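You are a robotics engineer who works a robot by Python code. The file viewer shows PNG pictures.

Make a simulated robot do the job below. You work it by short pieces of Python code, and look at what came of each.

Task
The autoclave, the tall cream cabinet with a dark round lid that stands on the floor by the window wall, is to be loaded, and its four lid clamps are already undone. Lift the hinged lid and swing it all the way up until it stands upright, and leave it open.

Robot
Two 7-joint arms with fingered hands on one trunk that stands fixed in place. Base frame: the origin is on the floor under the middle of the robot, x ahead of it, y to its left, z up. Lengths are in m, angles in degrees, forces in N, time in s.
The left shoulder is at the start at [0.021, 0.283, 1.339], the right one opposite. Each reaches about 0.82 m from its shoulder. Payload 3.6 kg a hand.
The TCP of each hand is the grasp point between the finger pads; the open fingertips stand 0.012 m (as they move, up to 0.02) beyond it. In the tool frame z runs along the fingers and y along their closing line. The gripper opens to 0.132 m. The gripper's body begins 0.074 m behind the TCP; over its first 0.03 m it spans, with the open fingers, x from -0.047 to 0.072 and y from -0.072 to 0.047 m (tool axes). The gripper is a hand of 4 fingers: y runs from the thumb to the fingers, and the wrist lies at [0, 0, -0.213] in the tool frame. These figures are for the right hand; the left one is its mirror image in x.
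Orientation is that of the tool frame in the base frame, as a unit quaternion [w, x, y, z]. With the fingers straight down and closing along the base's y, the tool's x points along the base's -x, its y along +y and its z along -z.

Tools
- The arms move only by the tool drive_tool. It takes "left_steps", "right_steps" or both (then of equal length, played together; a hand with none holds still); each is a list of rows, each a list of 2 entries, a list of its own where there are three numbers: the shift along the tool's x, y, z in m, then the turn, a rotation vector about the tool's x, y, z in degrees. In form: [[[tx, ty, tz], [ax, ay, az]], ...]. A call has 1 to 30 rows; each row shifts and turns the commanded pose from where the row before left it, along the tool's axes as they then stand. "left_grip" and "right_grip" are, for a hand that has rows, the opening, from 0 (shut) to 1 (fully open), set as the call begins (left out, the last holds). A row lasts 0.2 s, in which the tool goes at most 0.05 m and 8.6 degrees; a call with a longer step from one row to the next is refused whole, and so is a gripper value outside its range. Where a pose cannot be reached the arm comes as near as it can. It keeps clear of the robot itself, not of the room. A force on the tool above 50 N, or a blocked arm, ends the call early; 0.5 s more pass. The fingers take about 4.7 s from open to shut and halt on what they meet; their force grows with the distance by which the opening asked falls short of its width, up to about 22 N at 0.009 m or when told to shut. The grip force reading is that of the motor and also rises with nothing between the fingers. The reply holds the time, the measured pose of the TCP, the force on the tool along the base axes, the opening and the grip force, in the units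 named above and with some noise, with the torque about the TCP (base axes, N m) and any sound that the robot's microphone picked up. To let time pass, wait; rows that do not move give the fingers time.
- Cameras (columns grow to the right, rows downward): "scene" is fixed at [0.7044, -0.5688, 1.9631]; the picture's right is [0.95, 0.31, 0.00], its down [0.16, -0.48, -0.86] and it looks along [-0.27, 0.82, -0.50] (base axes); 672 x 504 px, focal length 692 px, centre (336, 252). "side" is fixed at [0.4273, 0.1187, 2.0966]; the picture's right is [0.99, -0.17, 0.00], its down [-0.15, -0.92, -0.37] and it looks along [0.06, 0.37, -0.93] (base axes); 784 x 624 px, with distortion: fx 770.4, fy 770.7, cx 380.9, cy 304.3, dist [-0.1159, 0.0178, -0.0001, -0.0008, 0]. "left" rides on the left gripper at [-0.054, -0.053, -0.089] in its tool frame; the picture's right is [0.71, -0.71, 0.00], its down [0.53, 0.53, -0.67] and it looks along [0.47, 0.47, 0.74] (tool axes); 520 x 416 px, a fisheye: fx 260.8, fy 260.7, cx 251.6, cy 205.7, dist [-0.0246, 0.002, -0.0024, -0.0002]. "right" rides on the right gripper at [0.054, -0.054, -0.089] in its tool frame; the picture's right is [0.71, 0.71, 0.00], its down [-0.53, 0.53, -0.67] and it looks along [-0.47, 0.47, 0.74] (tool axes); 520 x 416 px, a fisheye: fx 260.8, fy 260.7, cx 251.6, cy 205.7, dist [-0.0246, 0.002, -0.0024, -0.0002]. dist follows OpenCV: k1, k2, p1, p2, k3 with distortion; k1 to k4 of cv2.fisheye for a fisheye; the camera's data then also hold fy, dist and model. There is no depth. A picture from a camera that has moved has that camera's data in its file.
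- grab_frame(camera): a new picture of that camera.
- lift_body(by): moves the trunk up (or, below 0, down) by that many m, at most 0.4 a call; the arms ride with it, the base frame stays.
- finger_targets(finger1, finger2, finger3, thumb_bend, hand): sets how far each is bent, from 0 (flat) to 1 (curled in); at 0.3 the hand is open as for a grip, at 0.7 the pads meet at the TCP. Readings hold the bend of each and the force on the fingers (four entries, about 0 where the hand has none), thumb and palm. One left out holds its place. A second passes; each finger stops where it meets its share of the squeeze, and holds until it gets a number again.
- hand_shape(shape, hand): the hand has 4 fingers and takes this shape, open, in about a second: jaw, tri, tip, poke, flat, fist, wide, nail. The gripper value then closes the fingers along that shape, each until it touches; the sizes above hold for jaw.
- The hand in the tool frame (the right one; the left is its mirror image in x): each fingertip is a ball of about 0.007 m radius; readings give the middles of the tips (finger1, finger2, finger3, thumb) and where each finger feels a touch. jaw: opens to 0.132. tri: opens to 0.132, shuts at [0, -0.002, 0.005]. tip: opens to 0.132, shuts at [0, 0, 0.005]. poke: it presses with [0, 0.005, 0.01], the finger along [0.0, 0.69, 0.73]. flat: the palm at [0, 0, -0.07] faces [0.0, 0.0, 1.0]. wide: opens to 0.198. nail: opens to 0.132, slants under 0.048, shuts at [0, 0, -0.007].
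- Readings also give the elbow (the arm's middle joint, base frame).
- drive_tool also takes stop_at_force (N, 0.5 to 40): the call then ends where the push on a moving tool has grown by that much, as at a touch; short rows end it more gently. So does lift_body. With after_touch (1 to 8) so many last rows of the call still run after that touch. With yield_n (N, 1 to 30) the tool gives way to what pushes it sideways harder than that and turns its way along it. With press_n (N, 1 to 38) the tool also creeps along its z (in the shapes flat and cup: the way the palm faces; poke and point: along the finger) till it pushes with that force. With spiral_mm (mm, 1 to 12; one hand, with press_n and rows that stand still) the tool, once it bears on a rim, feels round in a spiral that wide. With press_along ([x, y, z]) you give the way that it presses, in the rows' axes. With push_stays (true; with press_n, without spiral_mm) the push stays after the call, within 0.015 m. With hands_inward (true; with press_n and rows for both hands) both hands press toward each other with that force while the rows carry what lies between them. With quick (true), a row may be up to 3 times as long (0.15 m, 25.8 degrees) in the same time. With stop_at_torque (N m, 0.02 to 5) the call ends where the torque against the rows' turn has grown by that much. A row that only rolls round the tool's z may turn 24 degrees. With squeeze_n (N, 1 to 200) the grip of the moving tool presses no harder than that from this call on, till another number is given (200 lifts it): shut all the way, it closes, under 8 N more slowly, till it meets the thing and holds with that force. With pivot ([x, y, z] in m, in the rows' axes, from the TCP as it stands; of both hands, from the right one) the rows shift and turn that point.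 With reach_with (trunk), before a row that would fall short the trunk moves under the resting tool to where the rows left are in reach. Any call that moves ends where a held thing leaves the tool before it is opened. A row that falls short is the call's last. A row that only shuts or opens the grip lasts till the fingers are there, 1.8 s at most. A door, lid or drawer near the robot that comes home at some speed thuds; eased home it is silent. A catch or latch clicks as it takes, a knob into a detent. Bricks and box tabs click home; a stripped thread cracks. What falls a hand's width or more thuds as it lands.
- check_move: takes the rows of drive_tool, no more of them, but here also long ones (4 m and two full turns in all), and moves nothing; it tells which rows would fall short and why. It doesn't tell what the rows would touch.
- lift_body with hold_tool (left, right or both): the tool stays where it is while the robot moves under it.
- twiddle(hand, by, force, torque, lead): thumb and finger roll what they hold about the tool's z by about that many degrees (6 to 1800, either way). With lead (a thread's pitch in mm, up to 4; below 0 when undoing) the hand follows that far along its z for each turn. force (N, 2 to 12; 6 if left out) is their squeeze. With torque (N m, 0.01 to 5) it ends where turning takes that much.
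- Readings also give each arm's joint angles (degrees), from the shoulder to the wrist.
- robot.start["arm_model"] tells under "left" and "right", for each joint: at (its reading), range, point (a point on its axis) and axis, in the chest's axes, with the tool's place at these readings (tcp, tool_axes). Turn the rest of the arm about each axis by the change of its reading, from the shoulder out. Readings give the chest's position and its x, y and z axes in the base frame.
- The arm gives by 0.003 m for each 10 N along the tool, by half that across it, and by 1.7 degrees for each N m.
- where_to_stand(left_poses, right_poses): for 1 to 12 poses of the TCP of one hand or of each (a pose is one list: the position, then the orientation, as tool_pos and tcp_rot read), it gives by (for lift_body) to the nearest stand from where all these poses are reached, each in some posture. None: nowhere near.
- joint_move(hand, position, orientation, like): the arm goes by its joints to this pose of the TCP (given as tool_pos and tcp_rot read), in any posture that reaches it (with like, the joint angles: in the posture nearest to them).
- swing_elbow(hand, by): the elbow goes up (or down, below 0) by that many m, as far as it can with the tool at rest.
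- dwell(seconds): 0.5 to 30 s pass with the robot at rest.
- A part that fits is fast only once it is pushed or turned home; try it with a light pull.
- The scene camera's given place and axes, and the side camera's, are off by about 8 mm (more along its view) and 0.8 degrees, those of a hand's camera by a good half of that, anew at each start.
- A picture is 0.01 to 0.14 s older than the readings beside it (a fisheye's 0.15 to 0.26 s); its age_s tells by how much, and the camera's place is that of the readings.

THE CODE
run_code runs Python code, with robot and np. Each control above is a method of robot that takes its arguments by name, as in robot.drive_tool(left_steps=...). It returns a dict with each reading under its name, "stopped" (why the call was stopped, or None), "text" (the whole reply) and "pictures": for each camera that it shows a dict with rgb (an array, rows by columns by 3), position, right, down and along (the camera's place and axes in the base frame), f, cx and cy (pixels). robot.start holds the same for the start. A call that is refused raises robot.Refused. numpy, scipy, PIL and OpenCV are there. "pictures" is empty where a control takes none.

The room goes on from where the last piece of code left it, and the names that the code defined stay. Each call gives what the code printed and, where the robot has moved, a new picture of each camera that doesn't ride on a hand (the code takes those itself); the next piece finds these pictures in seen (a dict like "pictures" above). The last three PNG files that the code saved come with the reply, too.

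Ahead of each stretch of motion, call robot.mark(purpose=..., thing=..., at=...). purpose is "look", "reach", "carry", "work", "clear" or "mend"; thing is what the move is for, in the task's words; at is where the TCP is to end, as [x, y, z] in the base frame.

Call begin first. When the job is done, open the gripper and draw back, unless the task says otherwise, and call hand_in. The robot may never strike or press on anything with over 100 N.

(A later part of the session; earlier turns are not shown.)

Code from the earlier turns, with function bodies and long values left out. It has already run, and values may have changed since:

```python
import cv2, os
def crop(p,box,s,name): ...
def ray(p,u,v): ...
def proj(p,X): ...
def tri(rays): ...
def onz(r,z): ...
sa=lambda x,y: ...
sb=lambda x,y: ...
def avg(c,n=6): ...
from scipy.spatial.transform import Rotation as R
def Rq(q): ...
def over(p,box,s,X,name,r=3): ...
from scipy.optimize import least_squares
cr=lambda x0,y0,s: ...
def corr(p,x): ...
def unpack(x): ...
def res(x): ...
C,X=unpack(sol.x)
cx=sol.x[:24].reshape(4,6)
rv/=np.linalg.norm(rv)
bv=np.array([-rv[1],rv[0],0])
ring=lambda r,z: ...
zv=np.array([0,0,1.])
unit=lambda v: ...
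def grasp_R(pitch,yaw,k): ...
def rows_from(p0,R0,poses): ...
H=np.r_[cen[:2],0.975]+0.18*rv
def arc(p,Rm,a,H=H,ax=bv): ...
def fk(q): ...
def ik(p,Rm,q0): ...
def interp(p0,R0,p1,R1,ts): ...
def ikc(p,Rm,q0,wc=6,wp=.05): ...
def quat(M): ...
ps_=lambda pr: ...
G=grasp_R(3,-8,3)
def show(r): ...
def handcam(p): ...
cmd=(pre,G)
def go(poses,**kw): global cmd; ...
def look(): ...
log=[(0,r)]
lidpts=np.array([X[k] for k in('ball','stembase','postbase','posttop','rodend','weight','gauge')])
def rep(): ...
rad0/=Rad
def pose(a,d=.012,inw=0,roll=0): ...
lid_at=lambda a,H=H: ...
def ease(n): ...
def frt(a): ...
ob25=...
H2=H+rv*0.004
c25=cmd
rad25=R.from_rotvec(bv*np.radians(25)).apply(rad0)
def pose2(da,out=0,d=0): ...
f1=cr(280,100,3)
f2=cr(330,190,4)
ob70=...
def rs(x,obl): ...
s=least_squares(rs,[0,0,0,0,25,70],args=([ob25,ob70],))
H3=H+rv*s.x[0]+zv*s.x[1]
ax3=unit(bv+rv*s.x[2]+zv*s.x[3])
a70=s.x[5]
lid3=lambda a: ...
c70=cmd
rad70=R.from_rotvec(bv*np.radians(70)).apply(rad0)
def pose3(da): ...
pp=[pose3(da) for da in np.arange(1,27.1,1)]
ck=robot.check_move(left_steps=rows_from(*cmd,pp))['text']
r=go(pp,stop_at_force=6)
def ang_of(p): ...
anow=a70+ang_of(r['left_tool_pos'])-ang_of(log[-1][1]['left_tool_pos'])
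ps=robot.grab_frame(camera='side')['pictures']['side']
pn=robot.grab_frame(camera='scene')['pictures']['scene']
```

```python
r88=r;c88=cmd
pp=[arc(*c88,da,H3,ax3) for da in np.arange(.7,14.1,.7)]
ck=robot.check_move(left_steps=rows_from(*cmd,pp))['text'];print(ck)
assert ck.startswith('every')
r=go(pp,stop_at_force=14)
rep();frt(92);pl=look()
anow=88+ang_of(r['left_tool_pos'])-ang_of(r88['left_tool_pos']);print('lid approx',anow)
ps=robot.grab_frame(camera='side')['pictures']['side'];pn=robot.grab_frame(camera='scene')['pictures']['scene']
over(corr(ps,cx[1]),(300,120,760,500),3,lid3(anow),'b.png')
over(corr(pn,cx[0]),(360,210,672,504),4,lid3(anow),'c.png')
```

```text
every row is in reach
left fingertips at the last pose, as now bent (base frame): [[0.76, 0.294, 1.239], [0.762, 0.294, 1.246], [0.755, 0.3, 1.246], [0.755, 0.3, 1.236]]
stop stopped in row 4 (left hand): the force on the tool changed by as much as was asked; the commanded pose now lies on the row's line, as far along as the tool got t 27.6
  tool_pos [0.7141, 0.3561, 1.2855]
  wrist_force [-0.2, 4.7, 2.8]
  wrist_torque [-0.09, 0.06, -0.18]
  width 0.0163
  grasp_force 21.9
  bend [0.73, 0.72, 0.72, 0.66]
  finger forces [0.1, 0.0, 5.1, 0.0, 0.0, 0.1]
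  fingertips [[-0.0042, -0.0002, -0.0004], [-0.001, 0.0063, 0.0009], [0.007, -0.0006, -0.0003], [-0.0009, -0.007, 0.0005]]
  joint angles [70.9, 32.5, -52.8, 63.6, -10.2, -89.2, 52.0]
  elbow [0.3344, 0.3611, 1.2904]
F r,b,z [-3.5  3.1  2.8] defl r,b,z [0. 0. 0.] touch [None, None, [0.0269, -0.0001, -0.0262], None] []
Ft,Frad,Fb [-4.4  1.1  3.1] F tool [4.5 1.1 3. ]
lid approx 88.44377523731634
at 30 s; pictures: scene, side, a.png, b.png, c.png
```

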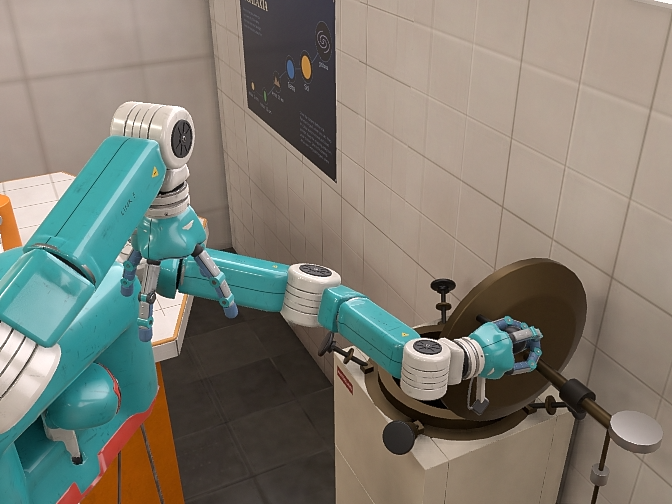

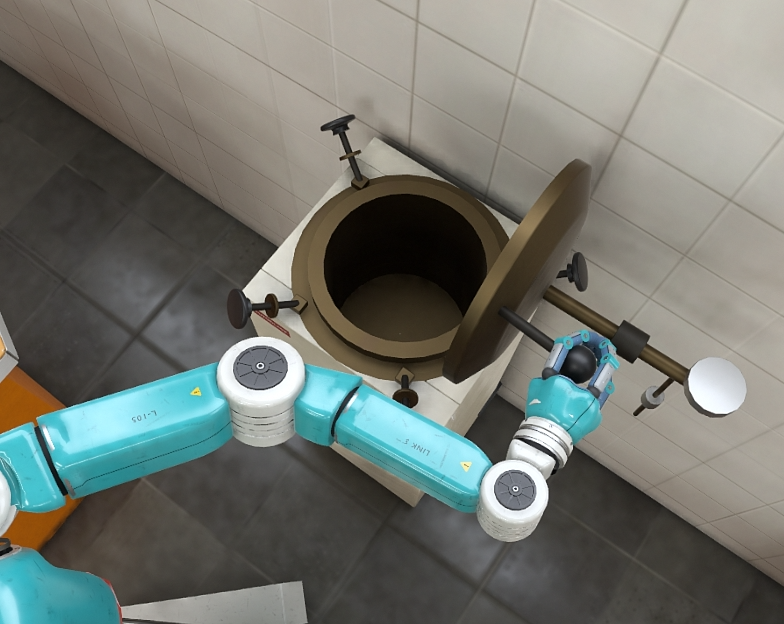

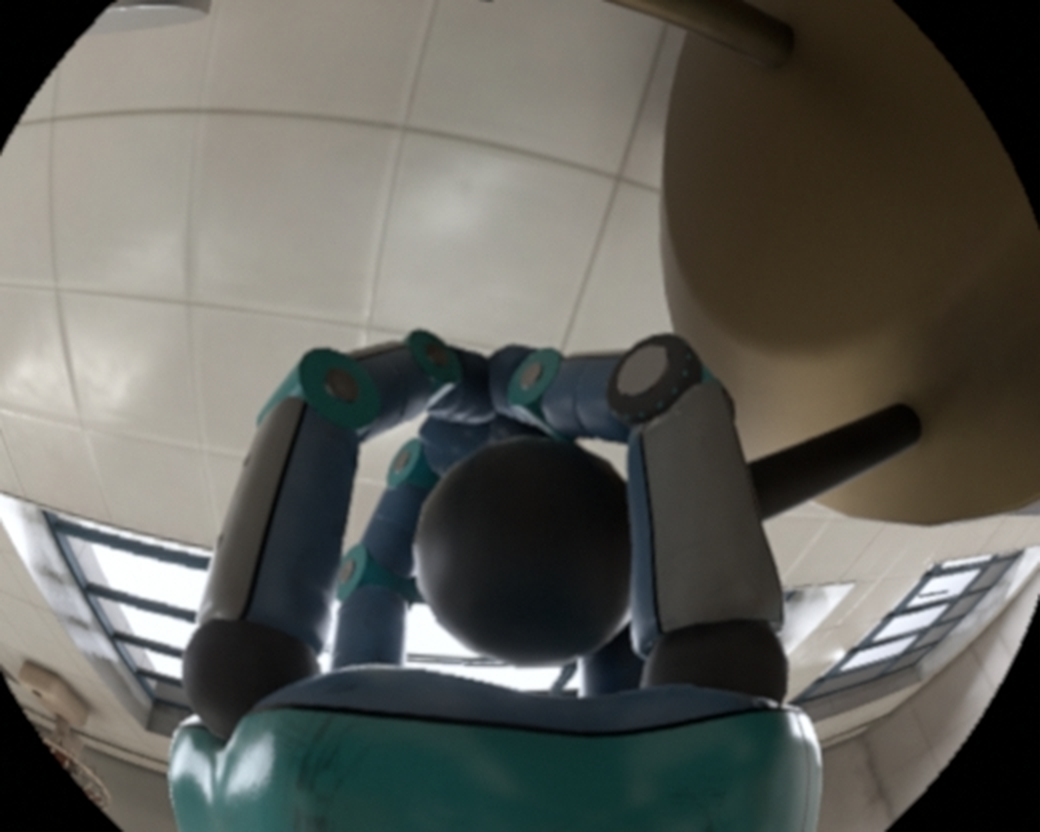

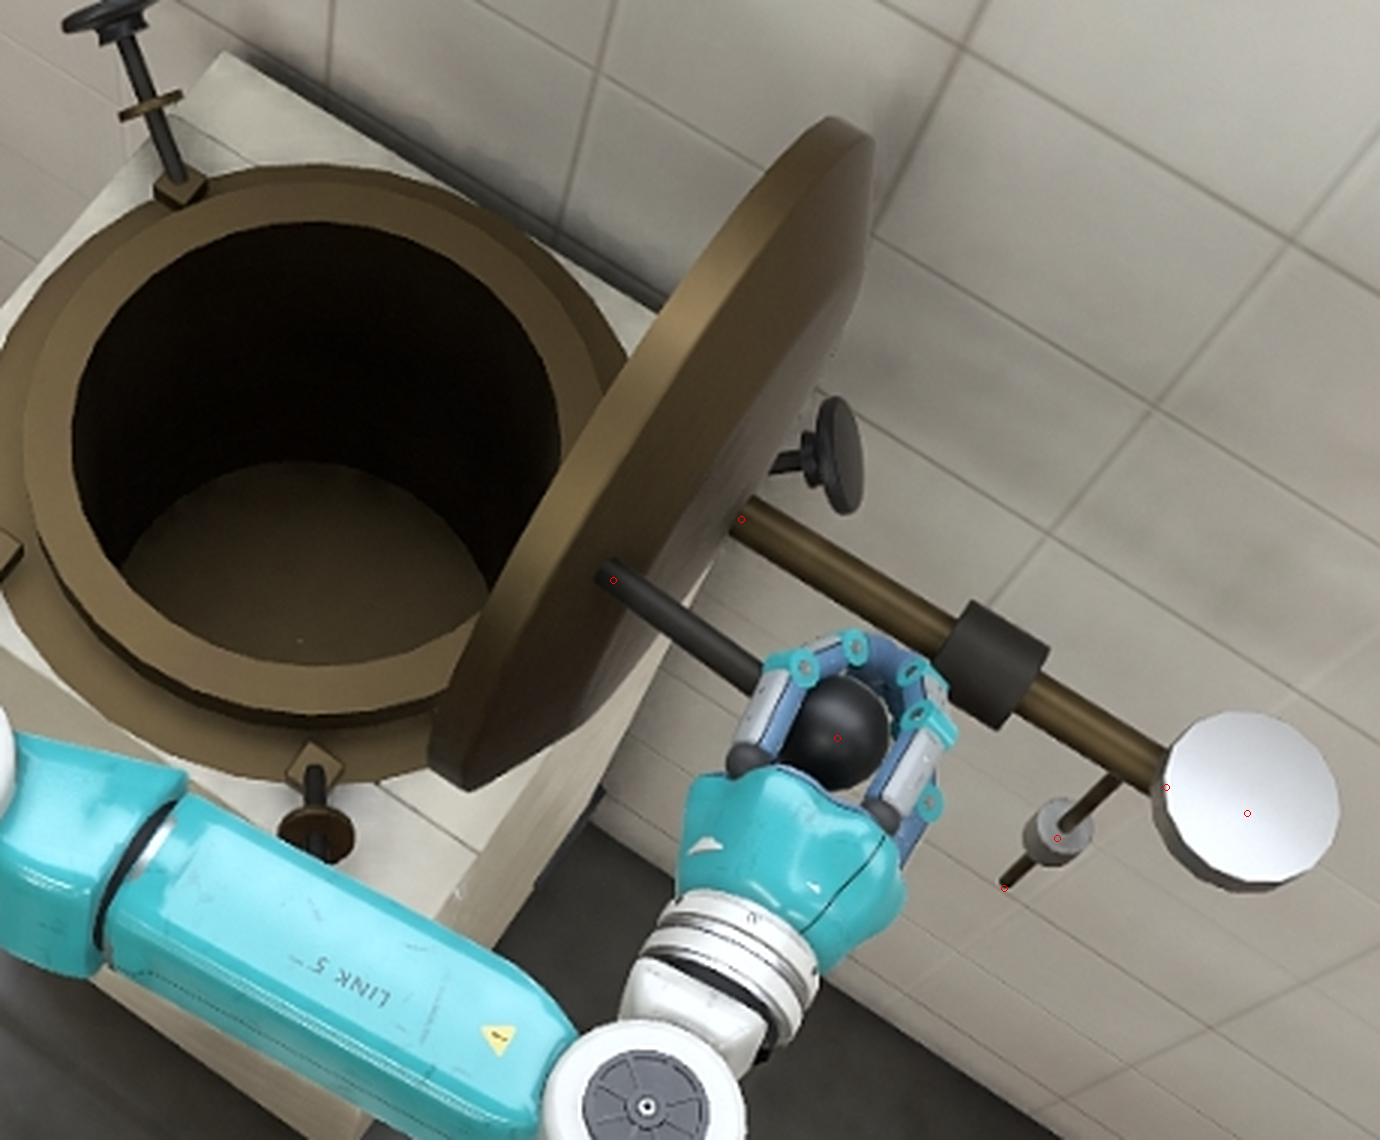

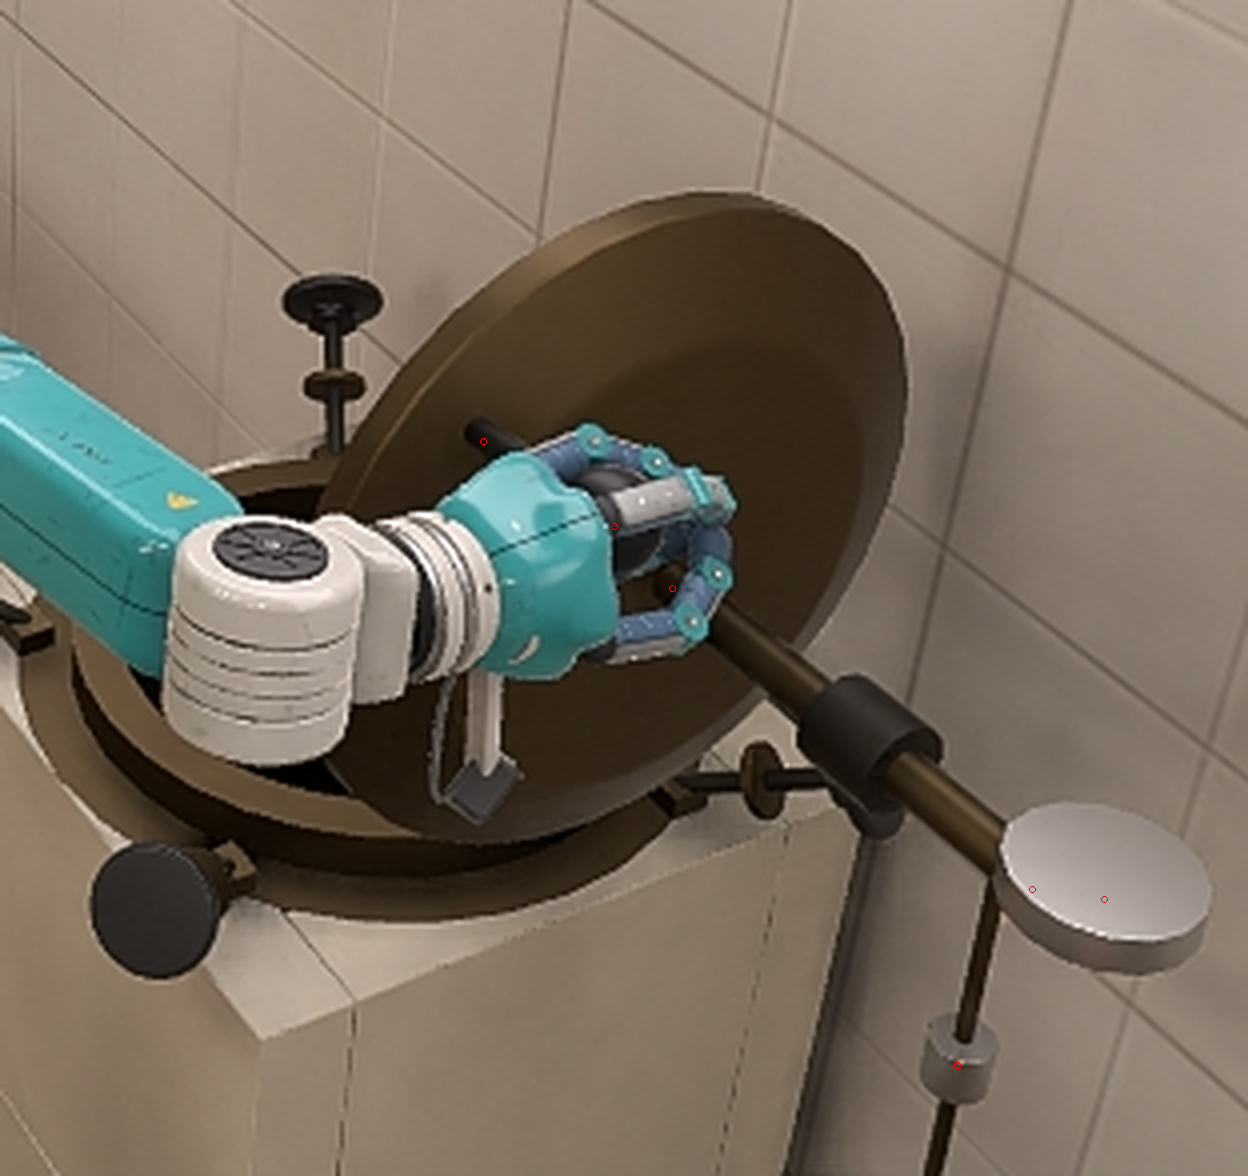

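```python
f1=cr(300,120,3);f2=cr(360,210,4)
ob88=[('side',k,f1(*v)) for k,v in dict(ball=(832,732),weight=(1058,833),rodend=(1005,884),gauge=(1245,802),stembase=(606,572)).items()]+[('scene',k,f2(*v)) for k,v in dict(weight=(959,1059),gauge=(1102,888),stembase=(478,432)).items()]
s=least_squares(rs,[0,0,0,0,25,70,88],args=([ob25,ob70,ob88],));print(s.x,np.abs(s.fun).max())
print(list(r88['pictures'].keys()))
def shift(A,B,box):
    x0,y0,x1,y1=box
    a=cv2.cvtColor(A,cv2.COLOR_RGB2GRAY)[y0:y1,x0:x1].astype(np.float32);b=cv2.cvtColor(B,cv2.COLOR_RGB2GRAY)[y0:y1,x0:x1].astype(np.float32)
    return cv2.findTransformECC(a,b,np.eye(2,3,dtype=np.float32),cv2.MOTION_TRANSLATION)[1][:,2]
if 'scene' in r88['pictures']:
    print(shift(r88['pictures']['scene']['rgb'],pn['rgb'],(604,405,670,460)),shift(r88['pictures']['side']['rgb'],ps['rgb'],(678,350,752,424)))
print('px per deg',proj(C['scene'],lid3(89)[-1])-proj(C['scene'],lid3(88)[-1]))
print(r88['text'][-700:]);print(r['text'][-700:])
```

```text
[ 0.0031 -0.     -0.0093 -0.0029 25.0045 69.3184 87.7848] 1.3045247364450177
[]
px per deg [[1.1804 4.0207]]
nd: [0.3, 0.3, 0.3, 0.3]
right_finger forces: [0.0, 0.0, 0.1, 0.1, 0.0, 0.0]
right_fingertips: [[0.0718, 0.0003, 0.0041], [0.0004, 0.0721, 0.0051], [-0.0723, 0.0, 0.0052], [0.0004, -0.0733, 0.0051]]
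right_joint angles: [130.1, 25.3, -60.8, 74.3, 128.0, -110.3, 0.3]
right_elbow: [0.2655, -0.2285, 1.5757]
left joints allow a turn about the tool's z of: [260.0, -140.0]
trunk travel left (down, up): [-0.615, 0.061]
chest position: [0.0005, 0.0025, 1.3362]
chest axes: [[1.0, 0.0002, -0.001], [-0.0002, 1.0, -0.0015], [0.001, 0.0015, 1.0]]
stopped in row 20 (left hand): the force on the tool changed by as much as was asked; the commanded pose now lies on the row's line, as far along as the tool got
nd: [0.3, 0.3, 0.3, 0.3]
right_finger forces: [0.0, 0.0, 0.0, 0.0, 0.0, 0.1]
right_fingertips: [[0.0718, 0.0003, 0.0041], [0.0004, 0.0721, 0.0051], [-0.0723, 0.0, 0.0052], [0.0004, -0.0733, 0.0051]]
right_joint angles: [130.1, 25.3, -60.8, 74.3, 128.0, -110.3, 0.3]
right_elbow: [0.2655, -0.2285, 1.5757]
left joints allow a turn about the tool's z of: [260.0, -140.0]
trunk travel left (down, up): [-0.615, 0.061]
chest position: [0.0002, 0.002, 1.3362]
chest axes: [[1.0, 0.0002, -0.0008], [-0.0002, 1.0, -0.0011], [0.0008, 0.0011, 1.0]]
stopped in row 4 (left hand): the force on the tool changed by as much as was asked; the commanded pose now lies on the row's line, as far along as the tool got
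at 30 s; pictures: none, as the robot has not moved
```

```python
p1,R1=cmd
ret=[]
for t in ease(8):
    u=max(0,(t-.4)/.6)
    ret.append((p1-R1[:,2]*.14*t+R1[:,0]*.005*min(1,3*t),R.from_rotvec(-zv*np.radians(10*u)).as_matrix()@R1))
ck=robot.check_move(left_steps=rows_from(*cmd,ret))['text'];print(ck)
assert ck.startswith('every')
robot.mark(purpose='clear',thing='ball handle of the autoclave lid',at=ret[-1][0].tolist())
r=go([cmd],left_grip=1.0)
assert r['left_width']>0.06
r=go(ret)
ps2=robot.grab_frame(camera='side')['pictures']['side'];pn2=robot.grab_frame(camera='scene')['pictures']['scene']
print('gauge shift px',shift(pn['rgb'],pn2['rgb'],(604,405,670,460)),shift(ps['rgb'],ps2['rgb'],(678,350,752,424)))
pl=look()
```

```text
every row is in reach
left fingertips at the last pose, as now bent (base frame): [[0.621, 0.247, 1.302], [0.62, 0.249, 1.309], [0.615, 0.257, 1.308], [0.616, 0.254, 1.3]]
stop None t 34.2
  tool_pos [0.713, 0.3579, 1.2873]
  wrist_force [0.9, 0.6, 0.5]
  wrist_torque [0.01, 0.0, -0.01]
  width 0.1316
  grasp_force 0.0
  bend [0.3, 0.3, 0.3, 0.3]
  finger forces [0.0, 0.0, 0.0, 0.0, 0.0, 0.0]
  fingertips [[-0.0732, -0.0001, 0.005], [-0.0001, 0.0731, 0.0049], [0.0734, -0.0003, 0.0046], [-0.0001, -0.0733, 0.0052]]
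  joint angles [70.8, 33.0, -52.7, 64.2, -10.2, -89.5, 51.7]
  elbow [0.3332, 0.3631, 1.2894]
stop None t 36.3
  tool_pos [0.6182, 0.2515, 1.3048]
  wrist_force [0.4, 1.0, -0.3]
  wrist_torque [-0.01, 0.0, 0.0]
  width 0.1316
  grasp_force 0.1
  bend [0.3, 0.3, 0.3, 0.3]
  finger forces [0.0, 0.0, 0.0, 0.1, 0.0, 0.0]
  fingertips [[-0.0732, -0.0001, 0.005], [-0.0001, 0.0731, 0.0049], [0.0734, -0.0003, 0.0046], [-0.0001, -0.0733, 0.0052]]
  joint angles [67.4, 34.2, -53.4, 96.9, -10.4, -109.3, 47.1]
  elbow [0.324, 0.3752, 1.2741]
gauge shift px [ 0.024  -0.0193] [-0.0185 -0.0021]
at 36 s; pictures: scene, side, a.png
```

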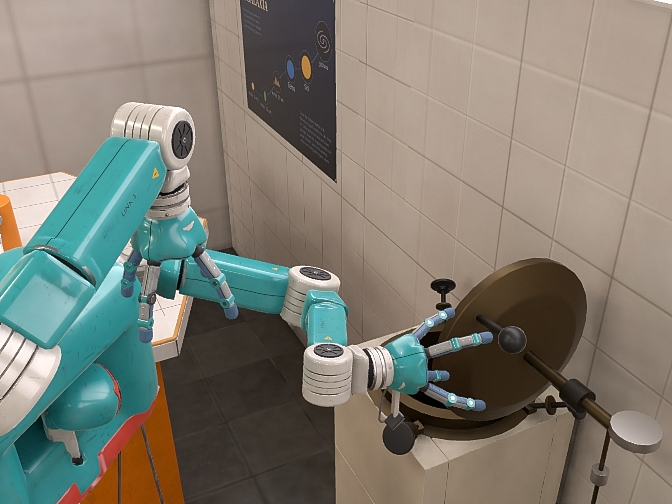

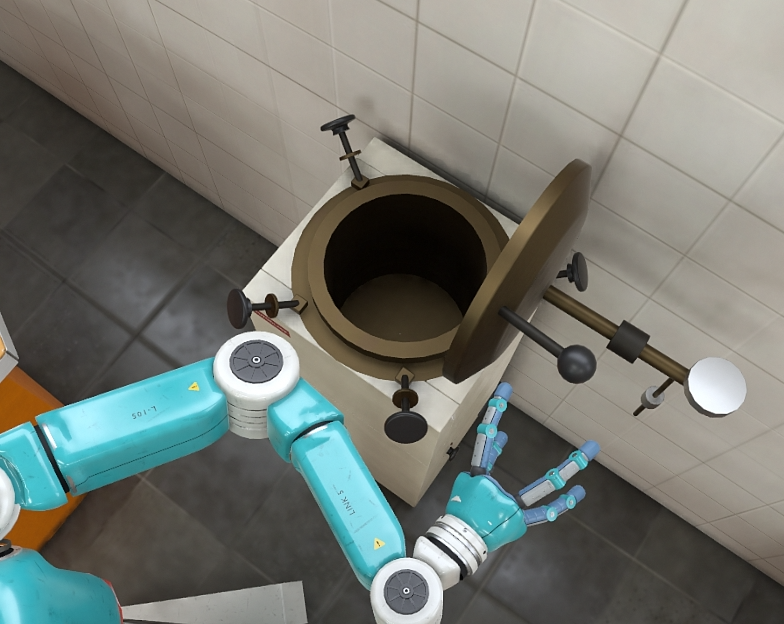

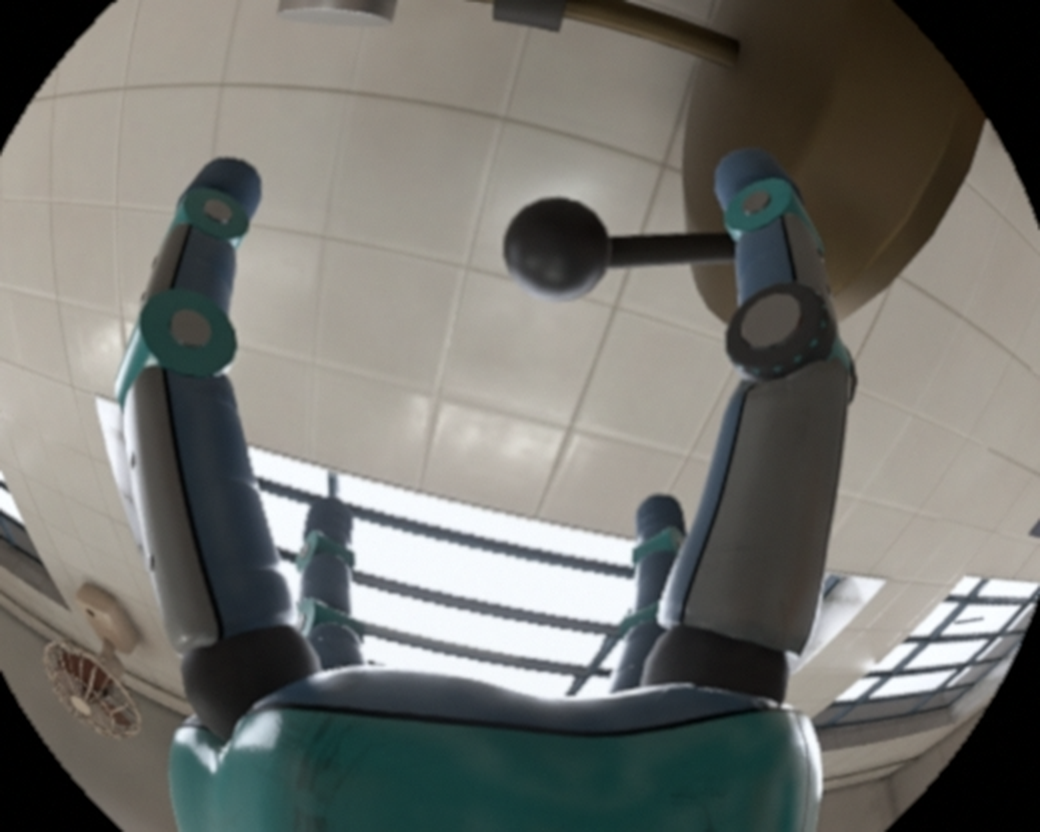

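Request:
hand_in()

```text
Handed in.
```

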